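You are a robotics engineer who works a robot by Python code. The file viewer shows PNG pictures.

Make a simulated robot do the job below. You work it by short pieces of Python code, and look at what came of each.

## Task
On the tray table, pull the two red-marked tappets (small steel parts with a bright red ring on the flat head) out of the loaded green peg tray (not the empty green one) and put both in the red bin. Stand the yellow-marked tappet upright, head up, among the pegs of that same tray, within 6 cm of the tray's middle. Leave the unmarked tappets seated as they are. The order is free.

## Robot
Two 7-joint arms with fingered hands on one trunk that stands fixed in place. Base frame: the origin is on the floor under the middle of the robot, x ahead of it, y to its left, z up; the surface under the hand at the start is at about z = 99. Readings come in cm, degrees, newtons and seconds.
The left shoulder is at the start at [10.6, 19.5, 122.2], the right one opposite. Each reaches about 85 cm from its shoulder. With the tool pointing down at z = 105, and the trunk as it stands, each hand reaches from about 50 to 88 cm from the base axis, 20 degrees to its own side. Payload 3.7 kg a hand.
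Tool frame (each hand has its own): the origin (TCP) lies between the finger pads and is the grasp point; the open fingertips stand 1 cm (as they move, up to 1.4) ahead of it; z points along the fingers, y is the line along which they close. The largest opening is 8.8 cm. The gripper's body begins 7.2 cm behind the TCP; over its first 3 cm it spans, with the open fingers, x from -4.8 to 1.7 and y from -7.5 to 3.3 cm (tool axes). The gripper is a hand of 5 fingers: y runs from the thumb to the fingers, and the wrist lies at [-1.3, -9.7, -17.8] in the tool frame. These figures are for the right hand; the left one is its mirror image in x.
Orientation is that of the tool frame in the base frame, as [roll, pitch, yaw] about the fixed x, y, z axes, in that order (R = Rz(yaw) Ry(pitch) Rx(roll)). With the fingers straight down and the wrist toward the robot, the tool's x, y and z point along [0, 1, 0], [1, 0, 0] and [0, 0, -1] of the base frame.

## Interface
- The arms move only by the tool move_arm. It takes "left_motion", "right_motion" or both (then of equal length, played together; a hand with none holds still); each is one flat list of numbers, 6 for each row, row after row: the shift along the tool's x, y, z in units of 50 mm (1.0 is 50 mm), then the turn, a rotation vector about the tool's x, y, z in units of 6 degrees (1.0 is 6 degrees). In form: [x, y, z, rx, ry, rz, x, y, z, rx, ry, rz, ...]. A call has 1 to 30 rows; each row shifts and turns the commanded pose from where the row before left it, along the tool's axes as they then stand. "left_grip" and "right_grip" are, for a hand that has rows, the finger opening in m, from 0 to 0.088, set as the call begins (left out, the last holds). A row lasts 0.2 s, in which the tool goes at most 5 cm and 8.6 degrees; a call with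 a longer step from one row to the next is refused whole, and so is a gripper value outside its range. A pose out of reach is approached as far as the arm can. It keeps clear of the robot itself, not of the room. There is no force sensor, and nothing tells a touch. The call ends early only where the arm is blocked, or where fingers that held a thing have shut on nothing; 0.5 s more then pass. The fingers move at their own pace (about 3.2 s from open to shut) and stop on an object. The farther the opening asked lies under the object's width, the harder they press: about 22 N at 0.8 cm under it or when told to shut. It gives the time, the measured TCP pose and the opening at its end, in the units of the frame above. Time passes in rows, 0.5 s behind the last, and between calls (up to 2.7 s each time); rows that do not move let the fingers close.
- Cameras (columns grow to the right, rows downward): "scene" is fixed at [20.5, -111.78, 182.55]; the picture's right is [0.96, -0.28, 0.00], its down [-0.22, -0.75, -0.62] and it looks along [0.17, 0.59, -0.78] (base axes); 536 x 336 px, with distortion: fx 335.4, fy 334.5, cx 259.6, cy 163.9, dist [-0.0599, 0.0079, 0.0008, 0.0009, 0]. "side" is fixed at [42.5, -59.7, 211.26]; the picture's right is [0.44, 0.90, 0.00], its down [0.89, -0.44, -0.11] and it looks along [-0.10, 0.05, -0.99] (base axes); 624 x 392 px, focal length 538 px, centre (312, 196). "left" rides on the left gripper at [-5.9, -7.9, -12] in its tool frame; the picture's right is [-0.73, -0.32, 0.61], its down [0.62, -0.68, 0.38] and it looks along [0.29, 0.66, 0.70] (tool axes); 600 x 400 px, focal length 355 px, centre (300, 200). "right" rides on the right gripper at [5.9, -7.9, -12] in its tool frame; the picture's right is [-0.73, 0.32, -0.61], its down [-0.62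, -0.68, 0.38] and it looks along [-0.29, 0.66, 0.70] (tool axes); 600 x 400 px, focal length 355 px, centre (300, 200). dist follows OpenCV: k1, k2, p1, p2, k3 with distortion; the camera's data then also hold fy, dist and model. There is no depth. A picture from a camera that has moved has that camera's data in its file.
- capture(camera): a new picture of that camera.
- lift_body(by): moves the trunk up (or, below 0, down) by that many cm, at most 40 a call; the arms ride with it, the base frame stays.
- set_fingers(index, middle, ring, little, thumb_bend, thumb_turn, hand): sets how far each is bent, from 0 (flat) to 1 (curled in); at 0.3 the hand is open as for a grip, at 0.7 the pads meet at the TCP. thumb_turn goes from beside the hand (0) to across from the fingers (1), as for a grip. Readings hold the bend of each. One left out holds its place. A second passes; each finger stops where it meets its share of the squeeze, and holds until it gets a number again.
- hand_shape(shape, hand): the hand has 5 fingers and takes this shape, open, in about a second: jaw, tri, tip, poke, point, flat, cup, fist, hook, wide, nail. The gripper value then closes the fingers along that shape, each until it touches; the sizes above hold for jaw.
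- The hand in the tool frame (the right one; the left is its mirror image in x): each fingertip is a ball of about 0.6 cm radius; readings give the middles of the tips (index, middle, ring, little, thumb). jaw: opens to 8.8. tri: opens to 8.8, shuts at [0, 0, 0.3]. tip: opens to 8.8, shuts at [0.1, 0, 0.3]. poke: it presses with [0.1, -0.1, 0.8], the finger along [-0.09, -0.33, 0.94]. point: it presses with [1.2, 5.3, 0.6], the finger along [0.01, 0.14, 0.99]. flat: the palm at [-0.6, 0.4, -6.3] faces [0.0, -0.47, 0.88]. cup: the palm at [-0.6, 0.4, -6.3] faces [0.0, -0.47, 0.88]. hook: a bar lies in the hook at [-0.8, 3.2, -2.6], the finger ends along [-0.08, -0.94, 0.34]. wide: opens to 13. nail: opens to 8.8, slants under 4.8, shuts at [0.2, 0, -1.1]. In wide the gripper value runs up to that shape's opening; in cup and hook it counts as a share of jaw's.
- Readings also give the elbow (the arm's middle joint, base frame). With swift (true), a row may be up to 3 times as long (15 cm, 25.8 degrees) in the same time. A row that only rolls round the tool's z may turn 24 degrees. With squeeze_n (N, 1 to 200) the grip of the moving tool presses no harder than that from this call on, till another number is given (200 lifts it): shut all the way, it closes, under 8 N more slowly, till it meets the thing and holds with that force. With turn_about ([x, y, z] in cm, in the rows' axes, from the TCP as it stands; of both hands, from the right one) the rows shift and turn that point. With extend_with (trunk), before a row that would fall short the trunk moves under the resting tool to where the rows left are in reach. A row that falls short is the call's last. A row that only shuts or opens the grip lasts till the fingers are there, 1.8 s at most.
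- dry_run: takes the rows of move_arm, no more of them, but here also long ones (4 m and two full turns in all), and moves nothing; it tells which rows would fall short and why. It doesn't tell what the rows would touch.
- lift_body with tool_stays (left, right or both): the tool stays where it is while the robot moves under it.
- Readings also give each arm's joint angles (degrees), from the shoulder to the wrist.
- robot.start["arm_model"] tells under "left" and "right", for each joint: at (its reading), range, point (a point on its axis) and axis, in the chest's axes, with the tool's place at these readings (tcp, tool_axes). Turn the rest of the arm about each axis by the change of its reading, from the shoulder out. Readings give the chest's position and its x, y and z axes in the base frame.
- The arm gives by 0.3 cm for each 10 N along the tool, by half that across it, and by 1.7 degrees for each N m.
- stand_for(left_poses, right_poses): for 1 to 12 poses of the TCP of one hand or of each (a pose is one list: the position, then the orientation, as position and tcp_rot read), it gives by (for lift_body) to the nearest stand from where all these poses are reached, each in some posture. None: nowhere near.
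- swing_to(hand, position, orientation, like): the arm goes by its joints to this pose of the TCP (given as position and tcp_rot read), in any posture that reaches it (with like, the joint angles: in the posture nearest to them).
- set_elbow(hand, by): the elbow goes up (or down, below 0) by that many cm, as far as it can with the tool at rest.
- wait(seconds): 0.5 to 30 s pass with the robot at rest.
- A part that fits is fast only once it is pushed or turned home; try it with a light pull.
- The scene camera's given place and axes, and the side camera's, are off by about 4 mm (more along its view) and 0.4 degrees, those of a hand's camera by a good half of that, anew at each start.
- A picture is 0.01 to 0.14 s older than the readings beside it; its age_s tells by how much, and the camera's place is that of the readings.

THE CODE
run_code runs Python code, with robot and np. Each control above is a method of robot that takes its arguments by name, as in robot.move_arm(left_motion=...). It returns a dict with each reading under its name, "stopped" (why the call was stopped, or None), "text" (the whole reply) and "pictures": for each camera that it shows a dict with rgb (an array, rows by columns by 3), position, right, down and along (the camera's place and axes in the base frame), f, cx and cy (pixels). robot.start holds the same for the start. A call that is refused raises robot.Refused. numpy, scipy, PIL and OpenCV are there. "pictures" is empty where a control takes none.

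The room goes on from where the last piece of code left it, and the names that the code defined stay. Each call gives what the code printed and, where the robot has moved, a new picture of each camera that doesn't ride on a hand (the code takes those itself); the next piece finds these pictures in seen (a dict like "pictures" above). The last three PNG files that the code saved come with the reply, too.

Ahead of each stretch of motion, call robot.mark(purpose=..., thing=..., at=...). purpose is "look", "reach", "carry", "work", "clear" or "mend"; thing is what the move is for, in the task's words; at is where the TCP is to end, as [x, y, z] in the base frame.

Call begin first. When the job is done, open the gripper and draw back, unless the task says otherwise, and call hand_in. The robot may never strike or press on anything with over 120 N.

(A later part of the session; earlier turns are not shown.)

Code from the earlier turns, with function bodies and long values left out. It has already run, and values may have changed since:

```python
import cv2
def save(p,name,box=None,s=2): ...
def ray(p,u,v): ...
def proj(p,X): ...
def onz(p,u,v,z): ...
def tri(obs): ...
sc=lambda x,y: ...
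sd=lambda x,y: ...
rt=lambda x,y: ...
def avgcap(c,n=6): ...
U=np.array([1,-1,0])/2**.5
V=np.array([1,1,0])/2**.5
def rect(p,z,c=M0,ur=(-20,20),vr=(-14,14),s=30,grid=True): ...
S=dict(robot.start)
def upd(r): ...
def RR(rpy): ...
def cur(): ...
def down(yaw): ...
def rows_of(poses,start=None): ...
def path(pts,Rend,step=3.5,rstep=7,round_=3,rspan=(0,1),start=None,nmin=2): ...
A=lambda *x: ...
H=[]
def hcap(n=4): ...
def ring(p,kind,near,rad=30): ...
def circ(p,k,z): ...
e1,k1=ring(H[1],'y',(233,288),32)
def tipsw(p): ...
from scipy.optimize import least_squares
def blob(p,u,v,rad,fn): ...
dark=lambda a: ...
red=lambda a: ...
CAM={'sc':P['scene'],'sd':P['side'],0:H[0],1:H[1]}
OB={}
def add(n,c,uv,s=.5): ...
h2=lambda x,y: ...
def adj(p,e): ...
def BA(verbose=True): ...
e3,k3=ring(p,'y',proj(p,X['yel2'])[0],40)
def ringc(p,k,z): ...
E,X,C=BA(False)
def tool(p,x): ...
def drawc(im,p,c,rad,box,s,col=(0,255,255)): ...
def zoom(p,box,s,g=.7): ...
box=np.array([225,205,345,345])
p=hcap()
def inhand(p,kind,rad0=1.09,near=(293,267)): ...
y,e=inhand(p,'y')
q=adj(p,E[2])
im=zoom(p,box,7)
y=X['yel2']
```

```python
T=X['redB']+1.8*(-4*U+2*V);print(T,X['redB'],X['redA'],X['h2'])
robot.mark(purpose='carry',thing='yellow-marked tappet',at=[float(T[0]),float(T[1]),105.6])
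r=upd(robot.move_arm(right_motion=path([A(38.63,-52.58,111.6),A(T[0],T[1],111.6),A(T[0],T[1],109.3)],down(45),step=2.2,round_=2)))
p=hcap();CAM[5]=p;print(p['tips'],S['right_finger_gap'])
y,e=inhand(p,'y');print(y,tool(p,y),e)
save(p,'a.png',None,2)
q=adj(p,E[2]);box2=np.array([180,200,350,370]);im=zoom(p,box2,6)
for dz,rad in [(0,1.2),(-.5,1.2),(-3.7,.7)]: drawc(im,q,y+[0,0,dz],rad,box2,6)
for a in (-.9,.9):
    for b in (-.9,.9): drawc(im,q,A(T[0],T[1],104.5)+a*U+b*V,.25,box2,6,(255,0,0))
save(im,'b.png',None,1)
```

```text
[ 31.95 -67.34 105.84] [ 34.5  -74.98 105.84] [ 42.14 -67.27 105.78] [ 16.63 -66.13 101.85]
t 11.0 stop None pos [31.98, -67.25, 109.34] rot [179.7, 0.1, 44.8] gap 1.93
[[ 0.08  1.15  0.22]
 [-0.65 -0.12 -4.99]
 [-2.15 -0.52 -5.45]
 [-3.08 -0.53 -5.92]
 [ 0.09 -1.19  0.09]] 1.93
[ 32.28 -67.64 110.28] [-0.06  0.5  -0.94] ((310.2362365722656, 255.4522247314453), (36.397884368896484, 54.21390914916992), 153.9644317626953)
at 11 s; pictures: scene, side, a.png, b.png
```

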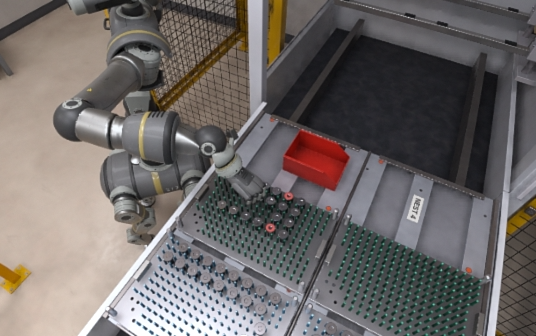

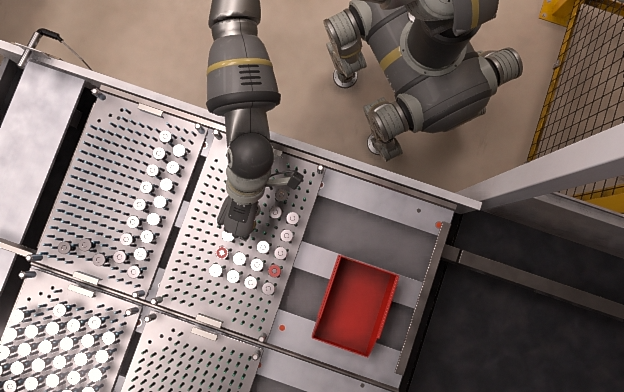

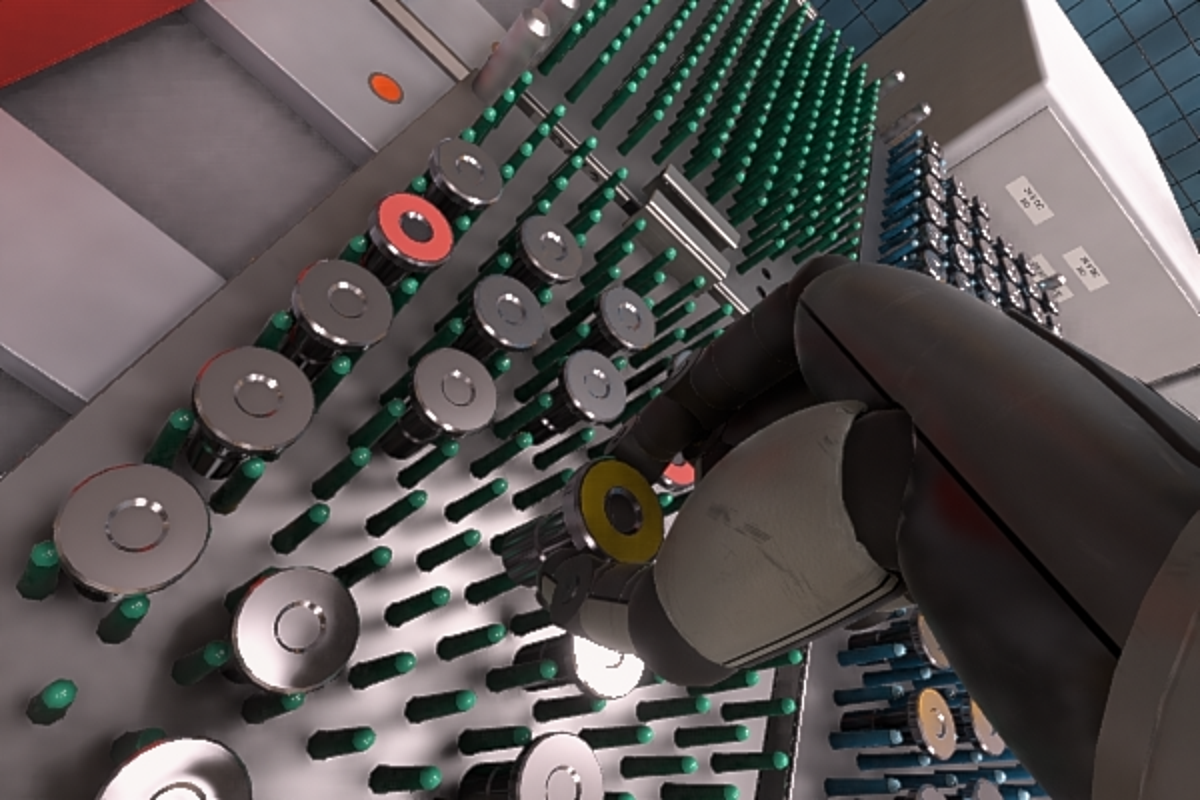

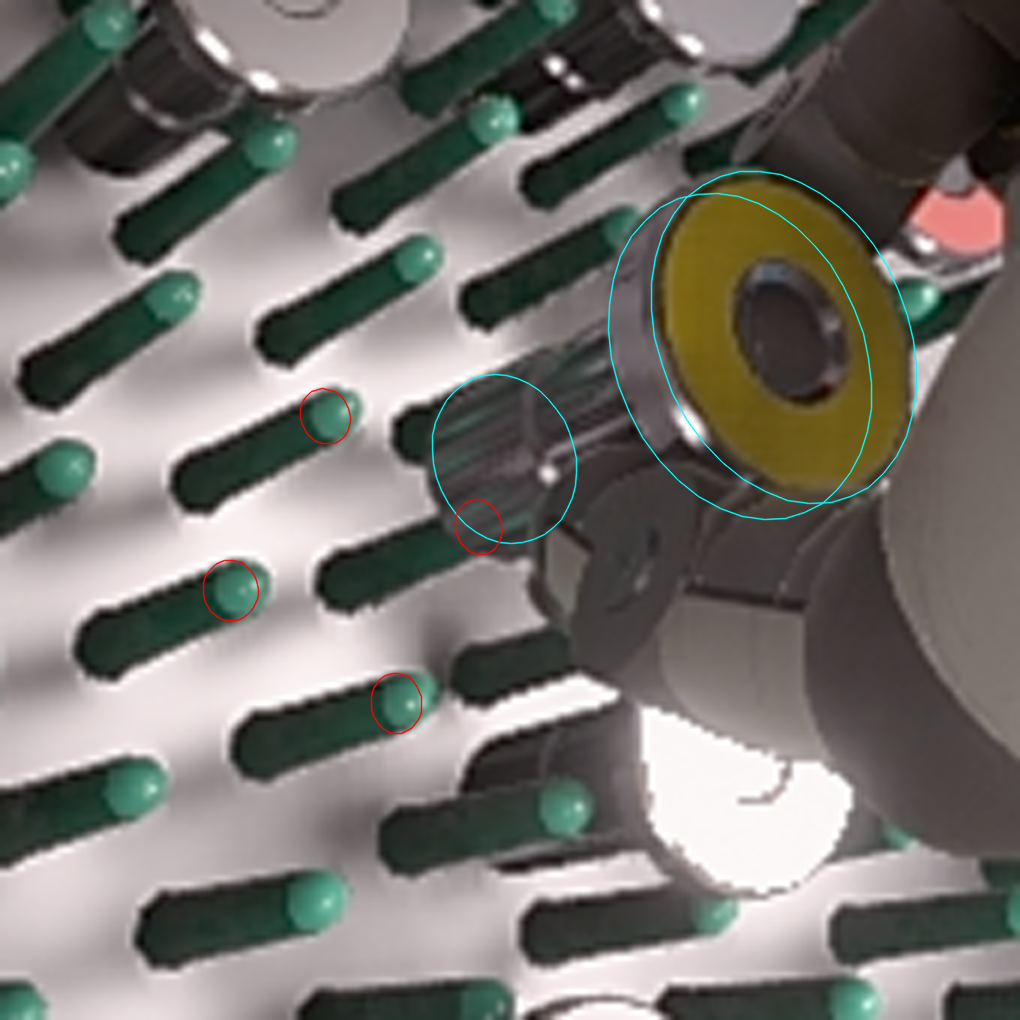

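```python
p=H[-1];q=adj(p,E[2])
box3=np.array([240,215,340,315]);im=zoom(p,box3,10,.6)
save(im,'a.png',None,1)
e,k=ring(p,'y',(310,255),40)
def circ3(c,n,rad,N=120):
    a=np.cross(n,[1,0,0]);a/=np.linalg.norm(a);b=np.cross(n,a);t=np.linspace(0,2*np.pi,N)
    return c+rad*(np.outer(np.cos(t),a)+np.outer(np.sin(t),b))
def fitpose(q,k,c0,bot=(),rad=1.09):
    D=np.array([ray(q,u,v)[1] for u,v in k[::12]]);o=q['position']
    Db=np.array([ray(q,u,v)[1] for u,v in bot]).reshape(-1,3)
    def f(x):
        n=np.r_[x[3:5],1];n/=np.linalg.norm(n);c=x[:3]
        h=o+D*((c-o)@n/(D@n))[:,None];r=np.linalg.norm(h-c,axis=1)-rad
        cb=c-3.7*n;h=o+Db*((cb-o)@n/(Db@n))[:,None]
        return np.r_[r,3*(np.linalg.norm(h-cb,axis=1)-.7)]
    s=least_squares(f,np.r_[c0,0,0],loss='soft_l1',f_scale=.02);n=np.r_[s.x[3:5],1];return s.x[:3],n/np.linalg.norm(n),np.std(s.fun)
print('check',fitpose(C[3],k3,X['yel2']))
bot=[(180+x/6-.5,200+y_/6-.5) for x,y_ in [(428,465),(436,500),(465,540),(500,558),(440,410)]]
for b in [(),bot]:
    c,n,s_=fitpose(q,k,y,b);print(c,n,s_,'tool',tool(p,c),tool(p,c-3.7*n),np.degrees(np.arccos(n[2])))
for d,rad in [(0,1.2),(.5,1.2),(3.7,.7)]:
    uv=proj(q,circ3(c-d*n,n,rad));cv2.polylines(im,[(((uv+.5)-box3[:2])*10).round().astype(np.int32)],True,(0,255,255),1,cv2.LINE_AA)
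save(im,'b.png',None,1)
```

```text
check (array([ 38.64, -52.46, 102.79]), array([ 0.02, -0.01,  1.  ]), np.float64(0.007883594914925652))
[ 32.23 -67.29 110.66] [ 0.05 -0.06  1.  ] 0.010836493278583973 tool [ 0.15  0.21 -1.32] [ 0.19 -0.08  2.37] 4.314832175373453
[ 32.28 -67.58 110.35] [ 0.03 -0.02  1.  ] 0.022912526124781497 tool [-0.02  0.45 -1.  ] [-0.05  0.31  2.69] 1.9722324132980469
at 11 s; pictures: a.png, b.png
```

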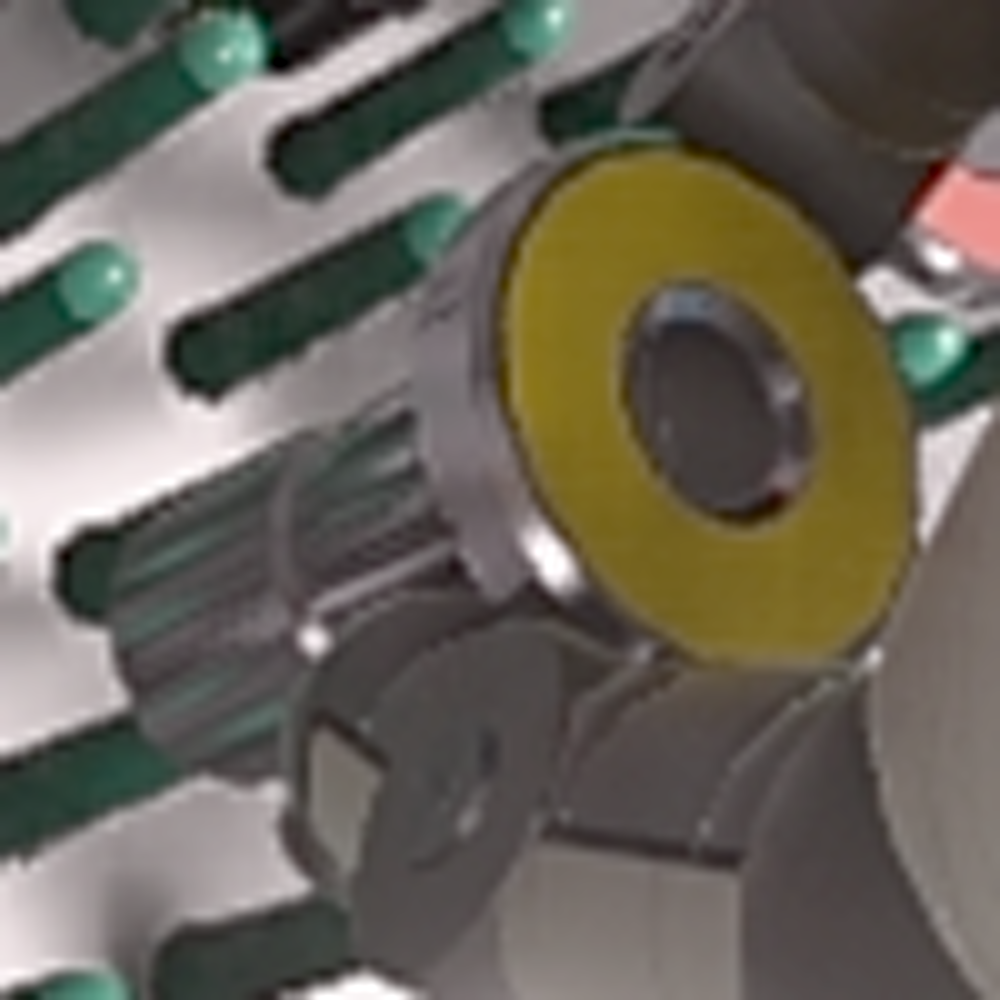

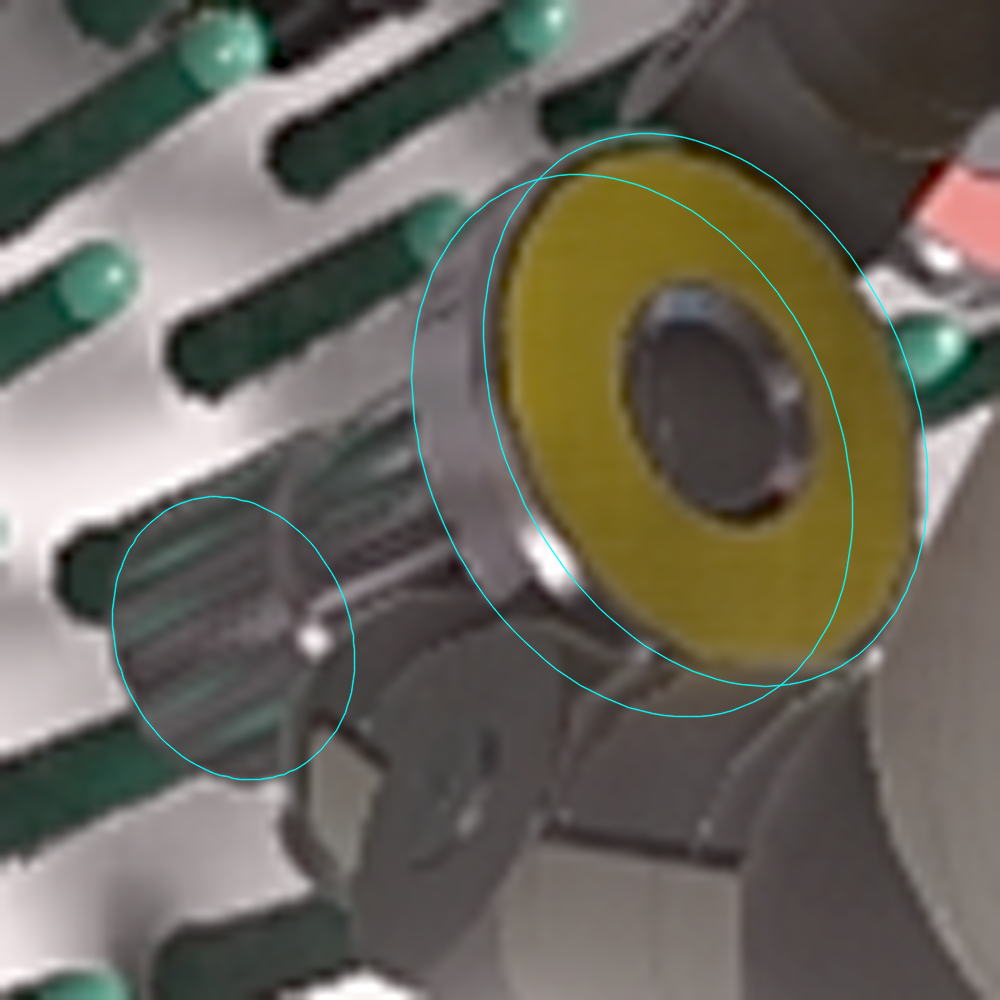

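```python
p=CAM[5]
eA,kA=ring(p,'r',h2(416,229),27)
add('redA',5,ringc(p,kA,105.8),.6);add('t1',5,h2(137,523),.8);add('t5',5,h2(468,169),.8);add('dot',5,blob(p,*h2(386,87),12,red),.7)
for n,a,b,c_ in [('t2',sc(524,426),sd(546,422),h2(256,395)),('t3',sc(584,454),sd(521,492),h2(346,299)),('t6',sc(554,502),sd(451,468),h2(458,387)),('t7',sc(615,531),sd(427,539),h2(511,309)),('t8',sc(675,560),sd(402,609),h2(554,245)),('t9',sc(584,584),sd(357,514),h2(596,383)),('t10',sc(646,613),sd(332,585),h2(629,316))]:
    add(n,'sc',a[1:],.7);add(n,'sd',b[1:],.4);add(n,5,c_,.8)
E,X,C=BA()
q=C[5];print(circ(q,kA,X['redA'][2]))
z6=lambda x,y:(180+x/6-.5,200+y/6-.5)
for nm,top,base,off in [('a',(335,412),(198,483),.9*U+.9*V),('b',(241,588),(106,647),-.9*U+.9*V),('c',(410,699),(262,747),-.9*U-.9*V)]:
    print(nm,onz(q,*z6(*top),104.6)-off,onz(q,*z6(*base),102.0)-off)
c,n,s_=fitpose(q,k,y,bot);print(c,n,c-3.7*n,tool(p,c),tool(p,c-3.7*n))
print('mid',np.mean([X['post%d'%i] for i in (1,2,3,4)],0))
```

```text
chi2 35.28941906712253 93 
 [[ 0.21  0.09  0.28 -0.42  0.14 -0.23]
 [ 0.1  -0.01  0.48  0.14  0.12 -0.31]
 [-0.14  0.   -0.17  0.05 -0.04 -0.02]] 
 [0.08 0.07 0.14 0.12 0.11 0.1 ]
yel [ 42.23 -43.81 102.65] [0.07 0.1  0.15]
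redA [ 42.12 -67.3  105.82] [0.08 0.11 0.15]
redB [ 34.53 -74.96 105.83] [0.09 0.12 0.2 ]
hole [ 43.94 -35.66 100.43] [0.08 0.1  0.2 ]
hole2 [ 55.65 -47.28 100.33] [0.22 0.21 0.28]
dot2 [ 48.35 -33.33 100.49] [0.15 0.14 0.31]
dot [ 53.04 -71.16 100.29] [0.1  0.13 0.17]
t1 [ 34.48 -59.72 105.86] [0.07 0.1  0.14]
t5 [ 44.7  -69.79 105.77] [0.09 0.12 0.15]
post2 [ 52.56 -75.01 105.95] [0.1  0.14 0.16]
post5 [ 55.09 -77.51 105.85] [0.1  0.15 0.17]
post1 [ 27.85 -50.48 105.69] [0.12 0.15 0.41]
post3 [ 37.24 -90.54 106.11] [0.13 0.17 0.34]
post4 [ 12.48 -65.97 105.82] [0.15 0.15 0.38]
h1 [ 16.67 -63.6  101.94] [0.12 0.14 0.29]
h2 [ 16.66 -66.13 101.84] [0.12 0.14 0.29]
h3 [ 16.68 -68.66 101.86] [0.12 0.14 0.29]
yel2 [ 38.63 -52.54 102.68] [0.07 0.11 0.15]
t2 [ 36.99 -62.19 105.9 ] [0.09 0.11 0.19]
t3 [ 39.55 -64.74 105.87] [0.09 0.11 0.18]
t6 [ 37.03 -67.3  105.89] [0.09 0.12 0.18]
t7 [ 39.57 -69.85 105.82] [0.09 0.13 0.17]
t8 [ 42.08 -72.35 105.86] [0.09 0.13 0.17]
t9 [ 37.05 -72.37 105.8 ] [0.09 0.13 0.17]
t10 [ 39.57 -74.9  105.78] [0.09 0.13 0.17]
(array([ 42.1 , -67.33]), np.float64(1.1260133985969873))
a [ 31.93 -67.37 104.6 ] [ 31.91 -67.27 102.  ]
b [ 31.91 -67.37 104.6 ] [ 31.9  -67.29 102.  ]
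c [ 31.92 -67.41 104.6 ] [ 31.91 -67.31 102.  ]
[ 32.26 -67.55 110.38] [ 0.03 -0.02  1.  ] [ 32.14 -67.48 106.69] [-0.01  0.41 -1.04] [-0.04  0.27  2.65]
mid [ 32.53 -70.5  105.89]
at 11 s; pictures: none, as the robot has not moved
```

```python
robot.mark(purpose='carry',thing='yellow-marked tappet',at=[31.8,-67.26,105.25])
r=upd(robot.move_arm(right_motion=path([A(31.8,-67.26,108),A(31.8,-67.26,105.25)],down(45),step=1.1,round_=.5)))
p=hcap();print(p['tips'],S['right_finger_gap'],S['right_position'])
q=adj(p,E[2]);e,k=ring(p,'y',(310,255),40);c,n,s_=fitpose(q,k,p['tcp'][0]+[0,0,1]);print(c,n,tool(p,c),e)
save(p,'a.png',None,2);save(zoom(p,box3,10,.6),'b.png',None,1)
```

```text
t 12.6 stop None pos [31.86, -67.4, 105.29] rot [-179.8, 0.2, 45.5] gap 1.93
[[ 0.08  1.15  0.22]
 [-0.65 -0.12 -4.99]
 [-2.15 -0.52 -5.45]
 [-3.08 -0.53 -5.92]
 [ 0.09 -1.19  0.09]] 1.93 [31.86, -67.4, 105.29]
[ 31.99 -67.23 106.64] [ 0.05 -0.06  1.  ] [ 0.21 -0.03 -1.35] ((310.19830322265625, 255.54415893554688), (36.557579040527344, 54.28337478637695), 154.06101989746094)
at 13 s; pictures: scene, side, a.png, b.png
```

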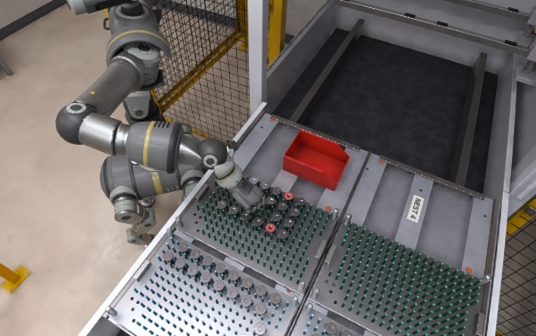

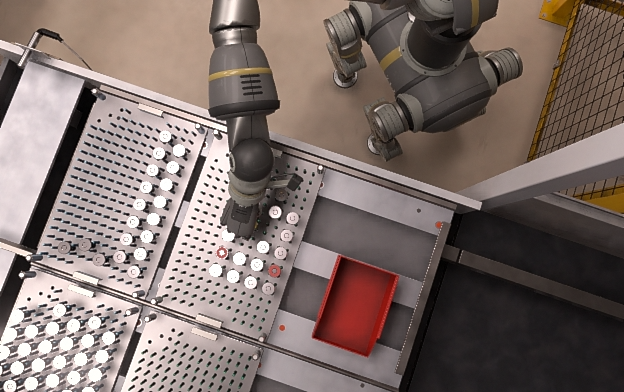

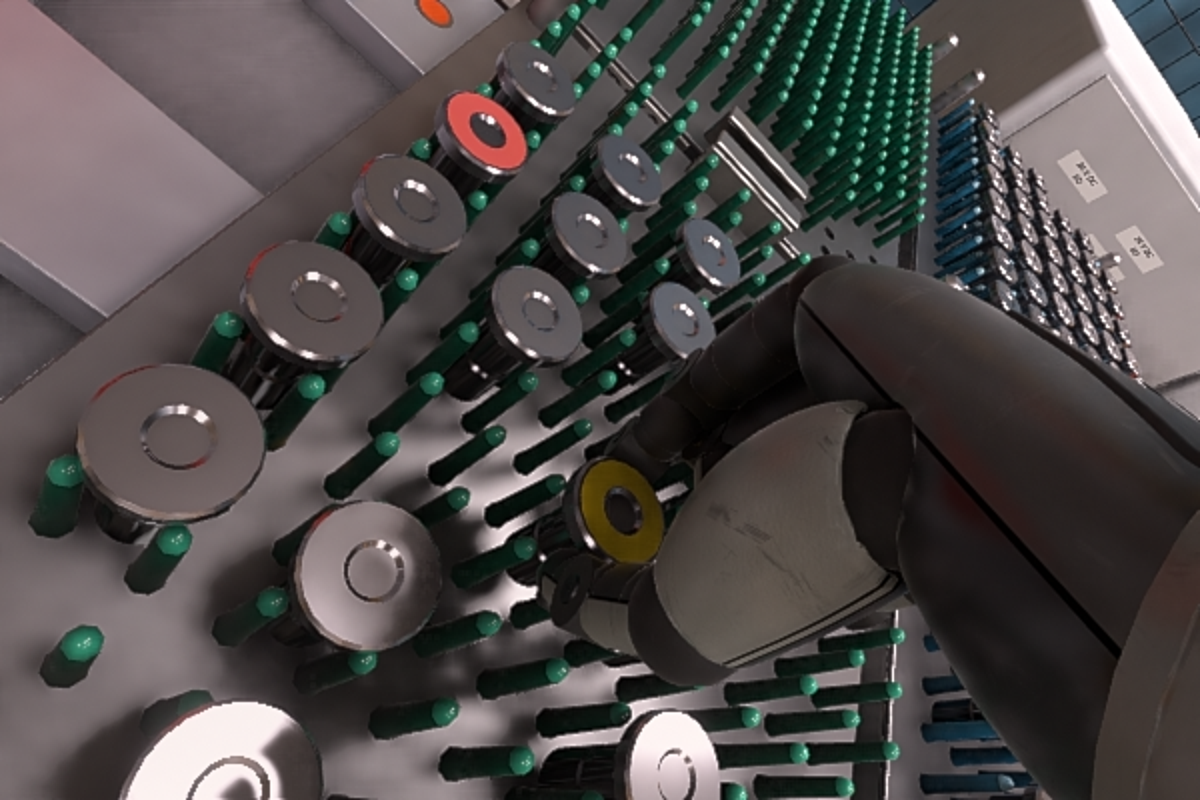

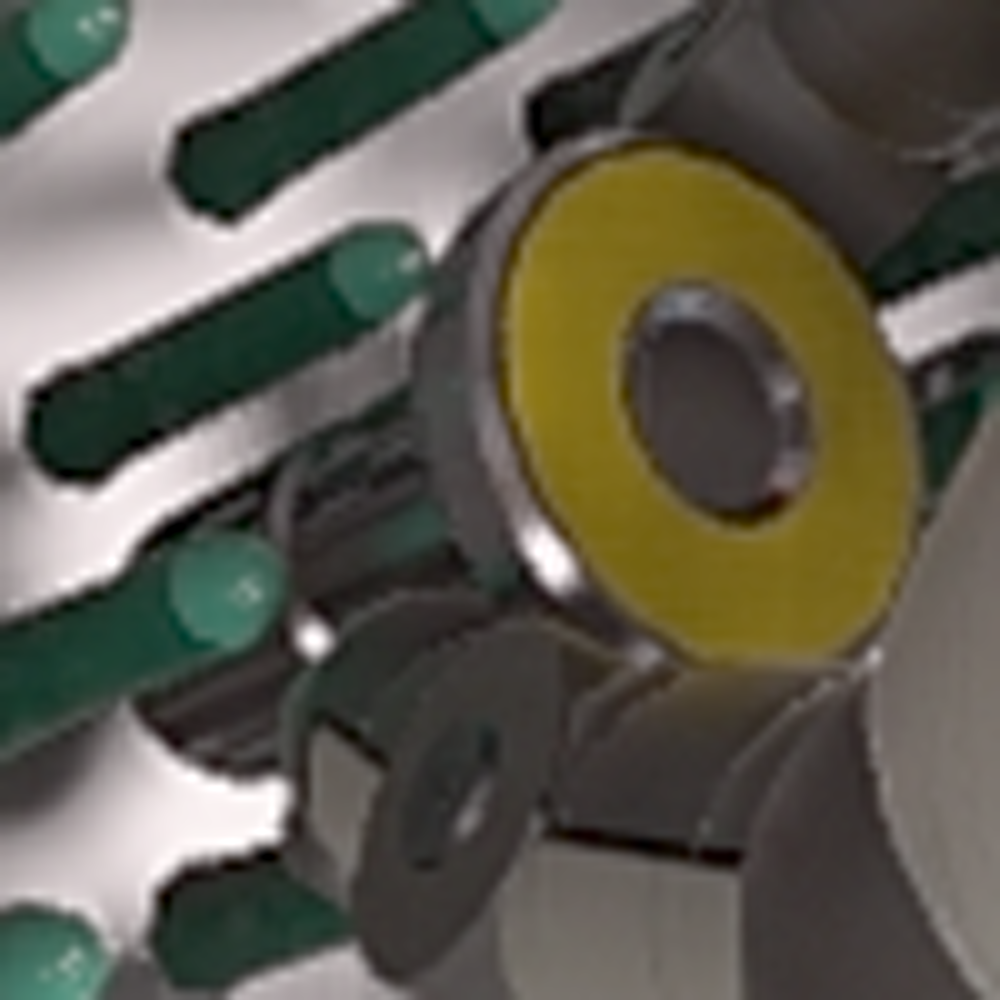

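```python
robot.mark(purpose='clear',thing='yellow-marked tappet',at=[31.85,-67.4,105.3])
r=upd(robot.move_arm(right_motion=[0]*6,right_grip=0.034))
p=hcap();print(p['tips'],S['right_finger_gap'],S['right_position'])
q=adj(p,E[2]);e,k=ring(p,'y',(300,262),45);c,n,s_=fitpose(q,k,p['tcp'][0]+[0,0,.5]);print(c,n,tool(p,c),e,circ(q,k,105.8))
save(p,'a.png',None,2)
im=zoom(p,box3,10,.6);c=np.r_[circ(q,k,105.8)[0],105.8]
for dz,rad in [(0,1.2),(-.5,1.2),(-3.7,.7)]: drawc(im,q,c+[0,0,dz],rad,box3,10)
save(im,'b.png',None,1)
```

```text
t 14.3 stop None pos [31.8, -67.33, 105.28] rot [-179.8, 0.1, 45.3] gap 3.44
[[ 0.01  2.33  0.31]
 [-0.68 -0.33 -4.01]
 [-2.09 -0.61 -4.73]
 [-3.15 -0.69 -5.25]
 [ 0.06 -2.34  0.21]] 3.44 [31.8, -67.33, 105.28]
[ 32.11 -67.77 105.72] [ 0.   -0.02  1.  ] [-0.09  0.53 -0.44] ((301.9485168457031, 254.36422729492188), (37.11201095581055, 51.179107666015625), 156.6492462158203) (array([ 32.1 , -67.69]), np.float64(1.0725952686502074))
at 14 s; pictures: scene, side, a.png, b.png
```

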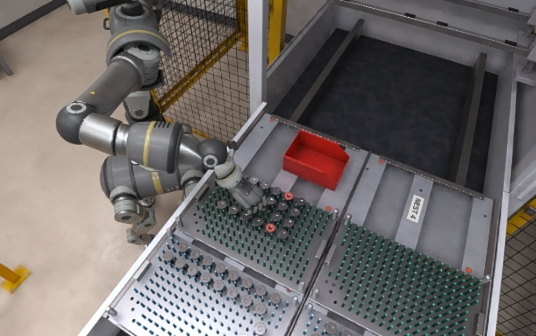

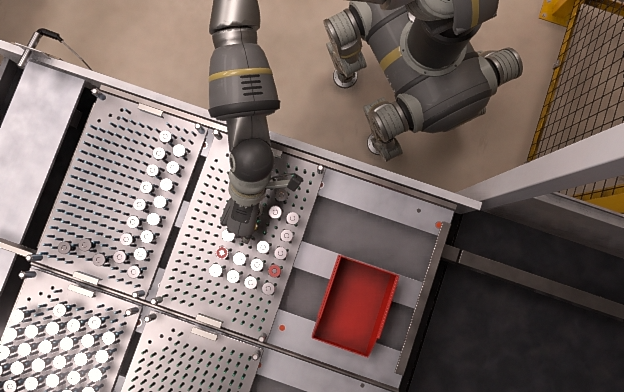

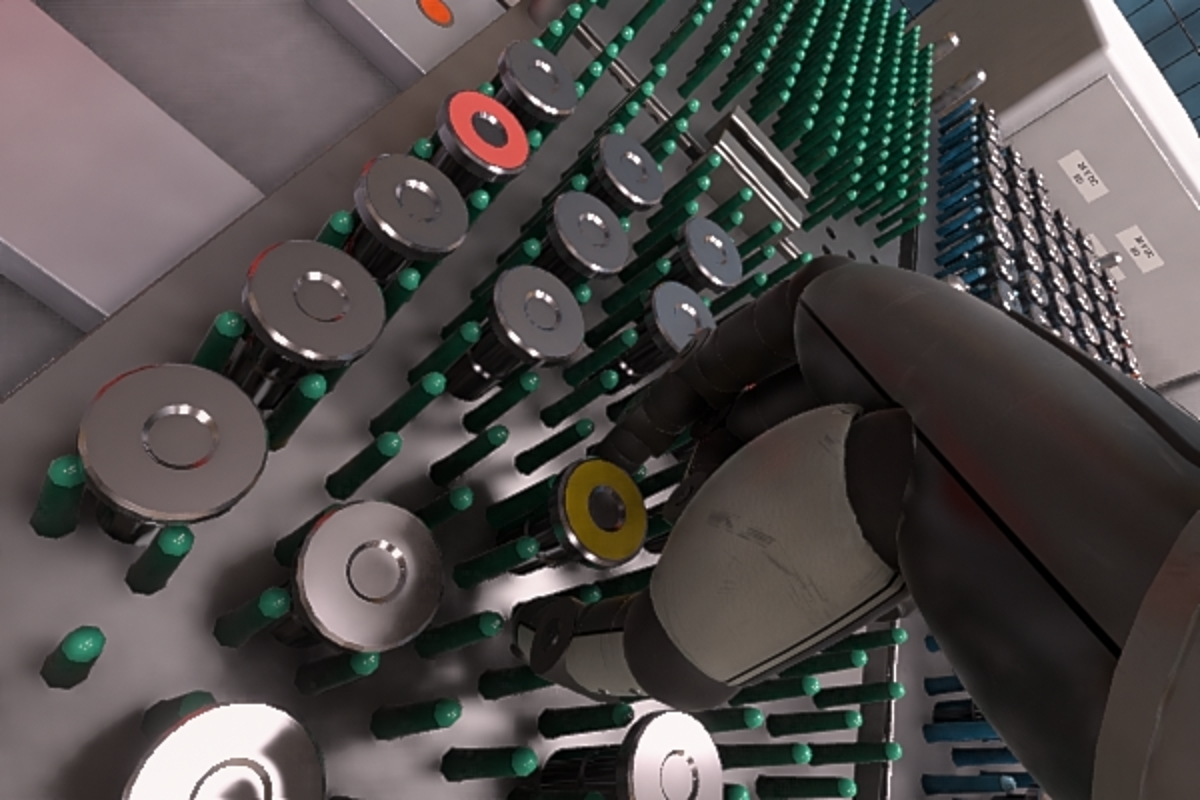

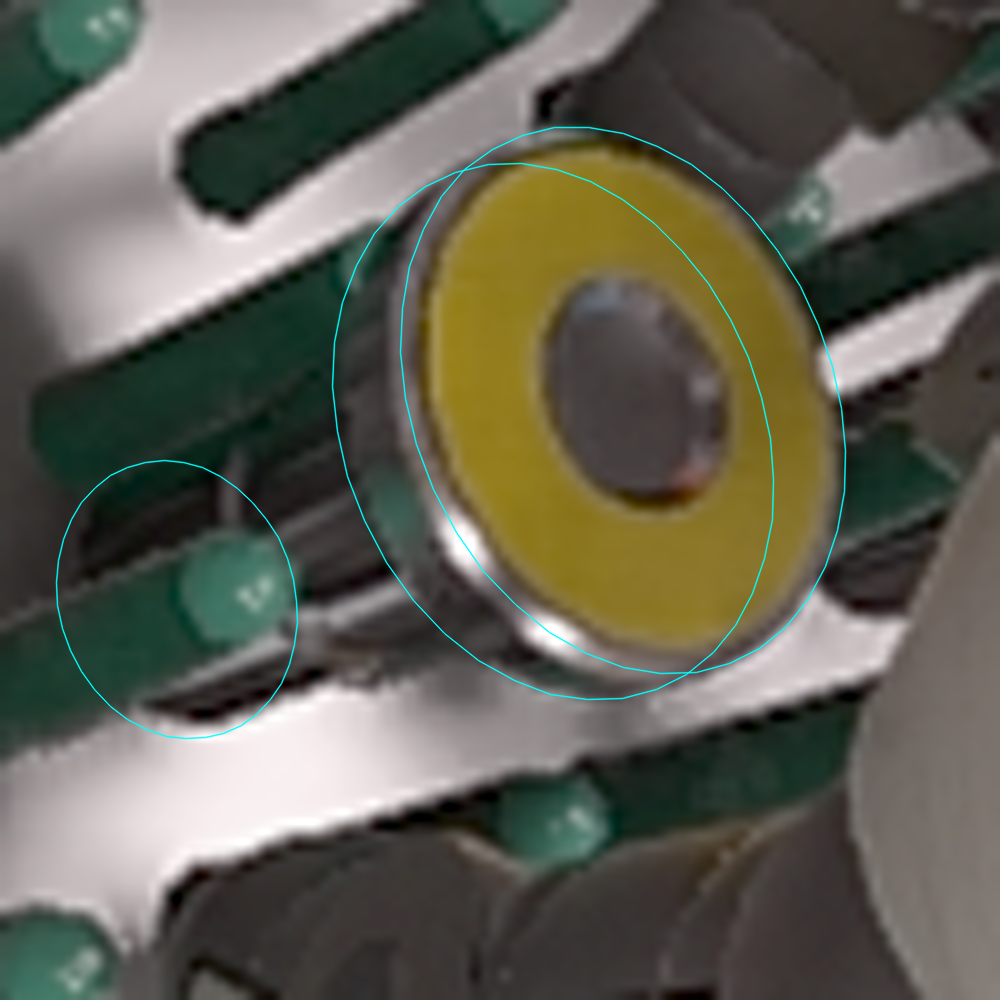

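```python
robot.mark(purpose='reach',thing='red-marked tappet',at=[34.5,-75.0,105.7])
p0=cur()[0]
m=path([p0+.42*U+[0,0,.3],p0+.42*U+[0,0,4],A(34.5,-75.0,109.3),A(34.5,-75.0,105.7)],down(0),step=1.8,rstep=8.4,round_=1.2,rspan=(.17,.8))
# keep the first small centring step as its own row
first=[(p0+.42*U+[0,0,.2],cur()[1])]
m=rows_of(first)+path([p0+.42*U+[0,0,4],A(34.5,-75.0,109.3),A(34.5,-75.0,105.7)],down(0),step=1.8,rstep=8.4,round_=1.2,rspan=(.15,.8),start=first[0])
print(len(m)//6,robot.dry_run(right_motion=m)['text'])
r=upd(robot.move_arm(right_motion=m))
p=hcap();print(p['tips'],S['right_finger_gap'],S['right_position'])
q=adj(p,E[2]);e,k=ring(p,'r',(296,266),40);c,n,s_=fitpose(q,k,p['tcp'][0]);print(c,n,tool(p,c),e,circ(q,k,105.8))
save(p,'a.png',None,2)
```

```text
12 every row is in reach
right fingertips at the last pose, as now bent (base frame): [[34.5, -77.3, 105.4], [33.8, -74.7, 109.7], [32.4, -74.4, 110.5], [31.4, -74.3, 111.0], [34.5, -72.7, 105.5]]
t 17.2 stop None pos [34.45, -74.97, 105.76] rot [180.0, 0.2, 0.1] gap 3.5
[[ 0.01  2.33  0.31]
 [-0.68 -0.33 -4.01]
 [-2.04 -0.62 -4.73]
 [-3.08 -0.69 -5.18]
 [ 0.01 -2.38  0.22]] 3.5 [34.45, -74.97, 105.76]
[ 34.37 -74.84 106.14] [ 0.01 -0.02  1.  ] [-0.09 -0.13 -0.38] ((297.7057189941406, 269.11962890625), (39.385093688964844, 52.79319381713867), 156.13385009765625) (array([ 34.19, -75.07]), np.float64(1.1238576001306404))
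at 17 s; pictures: scene, side, a.png
```

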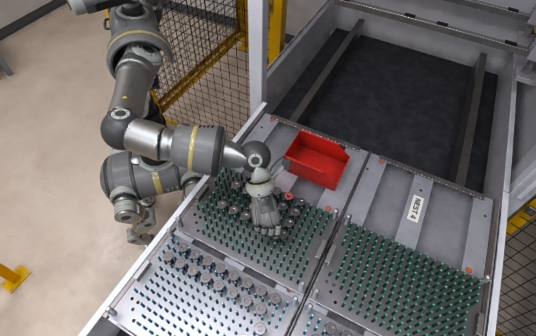

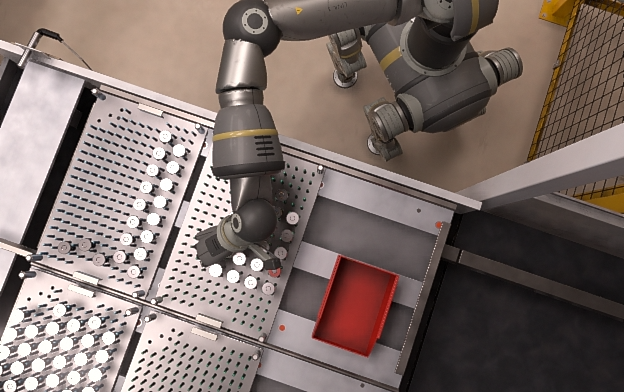

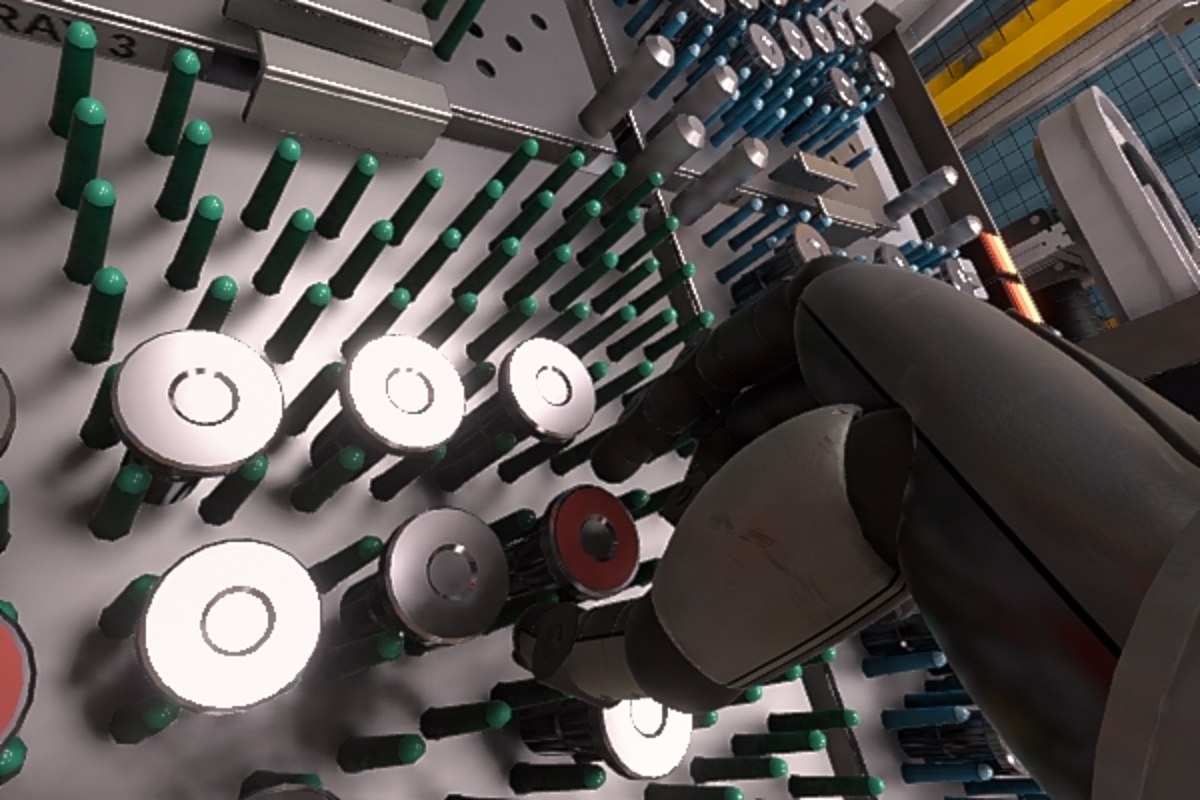

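```python
CAM[8]=p;kB=k
add('redB',8,ringc(p,kB,105.8),.6)
for n,c_ in [('t9',(452,571)),('t7',(238,621)),('t8',(203,397)),('t10',(410,390))]: add(n,8,h2(*c_),.8)
add('post3',8,h2(755,152),2)
CAM[7]=H[7]
for n,c_ in [('t1',(181,437)),('t2',(321,295)),('t3',(418,199)),('t5',(543,75)),('t6',(543,310)),('t7',(594,229)),('t8',(634,168)),('t10',(712,253)),('redA',(490,128))]: add(n,7,h2(*c_),.9)
E,X,C=BA(False)
print(X['redB'],X['redA'],tool(p,X['redB']),circ(C[8],kB,X['redB'][2]),tool(H[3],X['yel2']),circ(C[3],k3,X['yel2'][2]))
B={}
for n,a,b in [('b1',sc(620,280),sd(757,502)),('b2',sc(703,148),sd(995,581)),('b3',sc(946,286),sd(873,908)),('b4',sc(880,432),sd(649,829))]:
    B[n]=tri([(C['sc'],*a[1:]),(C['sd'],*b[1:])]);print(n,B[n])
print('floor corner',tri([(C[1],*h2(433,273)),(C[2],*h2(508,196))]), tri([(C[1],*h2(655,465)),(C[3],*h2(533,323))]))
```

```text
chi2 245.95544855313588 123 
 [[-0.01 -0.08  0.28 -0.46  0.21  0.01]
 [ 0.14 -0.16  0.15  0.14  0.14 -0.01]
 [-0.22  0.01 -0.4   0.07  0.06  0.03]] 
 [0.08 0.06 0.11 0.11 0.1  0.09]
[ 34.35 -74.88 105.93] [ 41.99 -67.23 105.95] [-0.1  -0.09 -0.17] (array([ 34.36, -74.87]), np.float64(1.1219230013497332)) [ 0.   -0.19  0.02] (array([ 38.57, -52.42]), np.float64(1.102864425413487))
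b1 (array([ 44.84, -54.7 , 107.3 ]), [0.01, 0.01])
b2 (array([ 53.2 , -46.18, 107.33]), [0.02, 0.02])
b3 (array([ 64.83, -58.18, 103.91]), [0.08, 0.08])
b4 (array([ 56.84, -66.36, 103.08]), [0.02, 0.02])
floor corner (array([ 53.15, -46.44, 100.42]), [0.0, 0.0]) (array([ 45.04, -54.63, 100.3 ]), [0.02, 0.02])
at 17 s; pictures: none, as the robot has not moved
```

```python
for n in OB:
    for c_,(uv,s_) in OB[n].items():
        d=proj(C[c_],X[n])[0]-uv
        if np.abs(d/s_).max()>2: print(n,c_,d)
del OB['post3'][8]
E,X,C=BA(False)
print(X['redB'],X['redA'],tool(p,X['redB']),circ(C[8],kB,X['redB'][2]),tool(H[3],X['yel2']),circ(C[3],k3,X['yel2'][2]))
for n in OB:
    for c_,(uv,s_) in OB[n].items():
        d=proj(C[c_],X[n])[0]-uv
        if np.abs(d/s_).max()>2: print(n,c_,d)
print(proj(C[8],X['post3'])*2+1)
```

```text
t5 3 [0.41 3.03]
post3 sc [-1.51 -1.28]
post3 sd [-1.61 -2.61]
post3 8 [-14.9 -13.4]
chi2 89.83701963600154 121 
 [[ 0.06 -0.01  0.11 -0.42  0.18 -0.1 ]
 [ 0.07 -0.09  0.15  0.16  0.16 -0.14]
 [-0.23 -0.   -0.39  0.06  0.1   0.08]] 
 [0.08 0.06 0.11 0.11 0.1  0.09]
[ 34.37 -74.89 105.92] [ 42.02 -67.26 105.93] [-0.08 -0.08 -0.16] (array([ 34.36, -74.88]), np.float64(1.1221560580535406)) [ 0.01 -0.17  0.04] (array([ 38.59, -52.43]), np.float64(1.1038491235684935))
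t5 3 [0.26 2.88]
[[693.43 127.82]]
at 17 s; pictures: none, as the robot has not moved
```

```python
robot.mark(purpose='work',thing='red-marked tappet',at=[34.35,-74.95,110.5])
r=upd(robot.move_arm(right_motion=[-0.025,0,0,0,0,0]+[0]*18,right_grip=0.0,squeeze_n=9))
if 1.4<r['right_finger_gap']<2.7:
    p0=cur()[0]
    r=upd(robot.move_arm(right_motion=path([A(p0[0],p0[1],110.5)],cur()[1],step=1.3)))
p=hcap();print(p['tips'],S['right_finger_gap'],S['right_position'])
save(p,'a.png',None,2);save(zoom(p,box3,10,.6),'b.png',None,1)
```

```text
t 18.5 stop None pos [34.29, -75.13, 105.75] rot [180.0, 0.2, 0.1] gap 2.02
t 20.0 stop None pos [34.35, -75.01, 110.44] rot [-179.9, 0.2, 0.1] gap 1.93
[[-0.01  1.43  0.36]
 [-0.78 -0.14 -4.91]
 [-2.06 -0.5  -5.35]
 [-3.08 -0.57 -5.85]
 [-0.04 -1.69  0.24]] 1.93 [34.35, -75.01, 110.44]
at 20 s; pictures: scene, side, a.png, b.png
```

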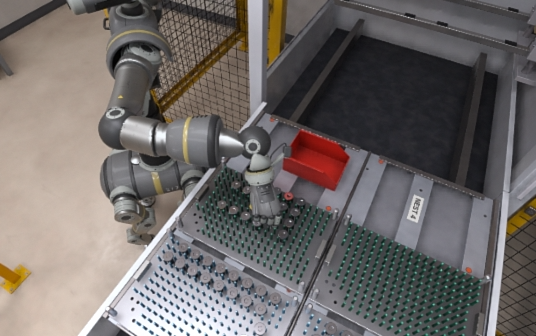

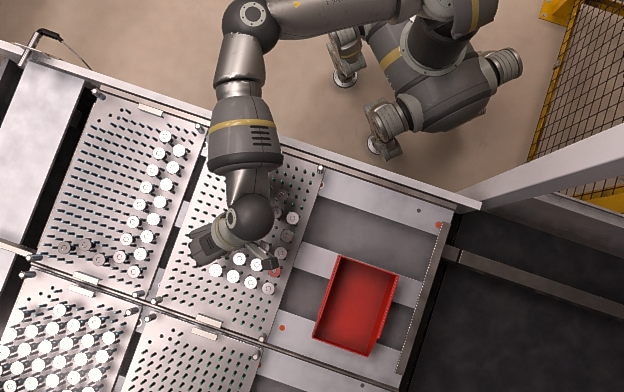

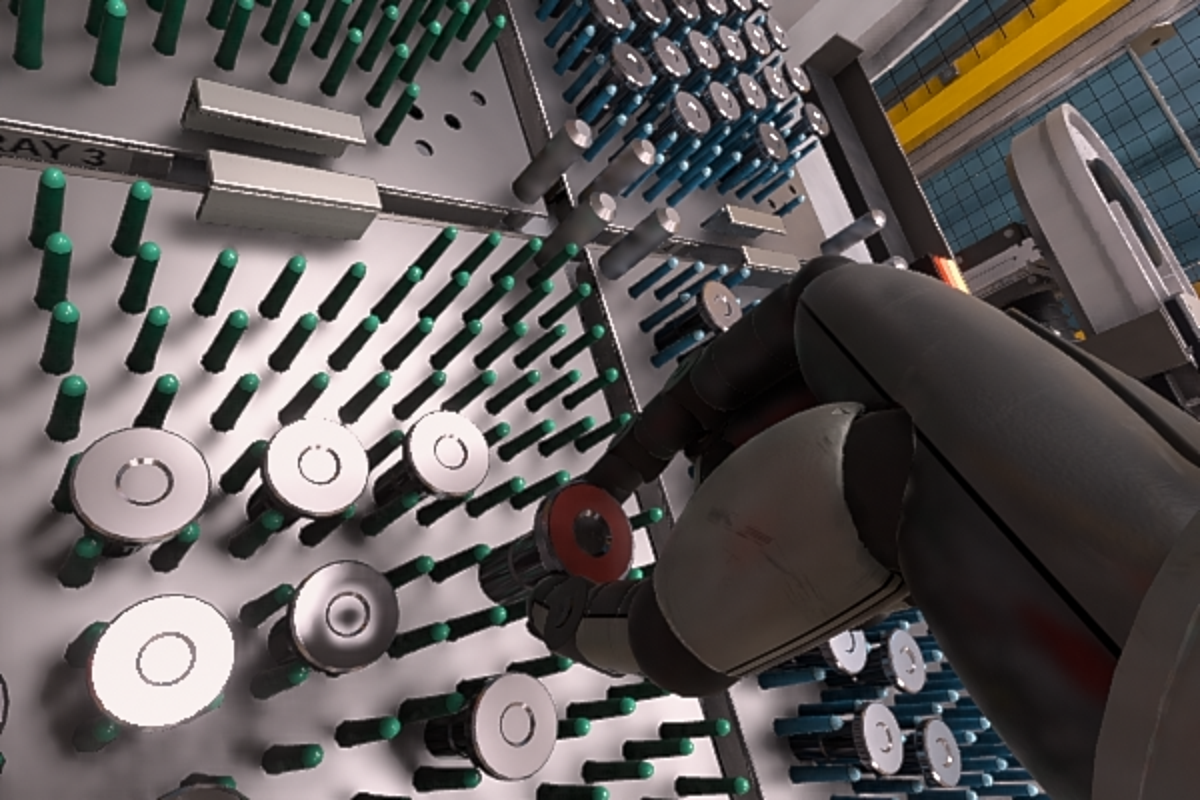

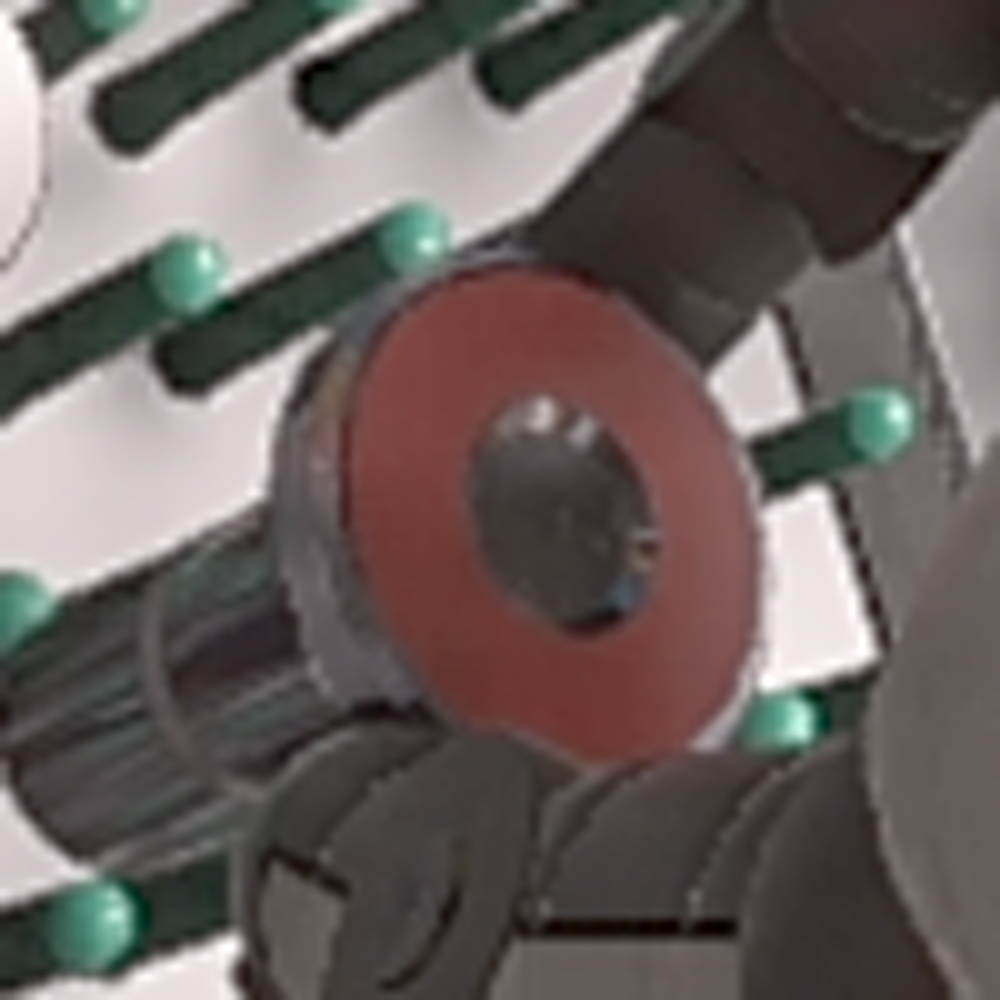

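```python
BC=np.mean([B[n][0] for n in B],0);BC[2]=0;print(BC)
for z in (100.4,100.7,101): print(z,onz(C[1],*h2(733,236),z))
D1=BC+3.8*U+1.0*V
robot.mark(purpose='carry',thing='red-marked tappet',at=[float(D1[0]),float(D1[1]),104.6])
p0=cur()[0]
m=path([p0+(D1-p0)*[.3,.3,0]+[0,0,2.2],D1+[0,0,113],D1+[0,0,104.6]],down(40),step=2.8,round_=2.5,rspan=(0,.72))
print(len(m)//6,robot.dry_run(right_motion=m)['text'])
r=upd(robot.move_arm(right_motion=m))
p=hcap();print(p['tips'],S['right_finger_gap'],S['right_position'])
save(zoom(p,[0,0,600,400],2,.75),'a.png',None,1)
```

```text
[ 54.93 -56.35   0.  ]
100.4 [ 57.39 -66.25 100.4 ]
100.7 [ 57.13 -65.75 100.7 ]
101 [ 56.88 -65.26 101.  ]
15 every row is in reach
right fingertips at the last pose, as now bent (base frame): [[59.3, -59.4, 104.4], [57.7, -58.7, 109.5], [56.5, -59.3, 110.0], [55.7, -60.0, 110.4], [57.3, -57.1, 104.4]]
t 23.3 stop None pos [58.59, -58.45, 104.76] rot [179.8, 0.0, 40.0] gap 1.79
[[-0.01  1.53  0.27]
 [-0.67 -0.15 -5.01]
 [-2.09 -0.33 -5.52]
 [-3.1  -0.45 -5.92]
 [ 0.07 -1.74  0.23]] 1.79 [58.59, -58.45, 104.76]
at 23 s; pictures: scene, side, a.png
```

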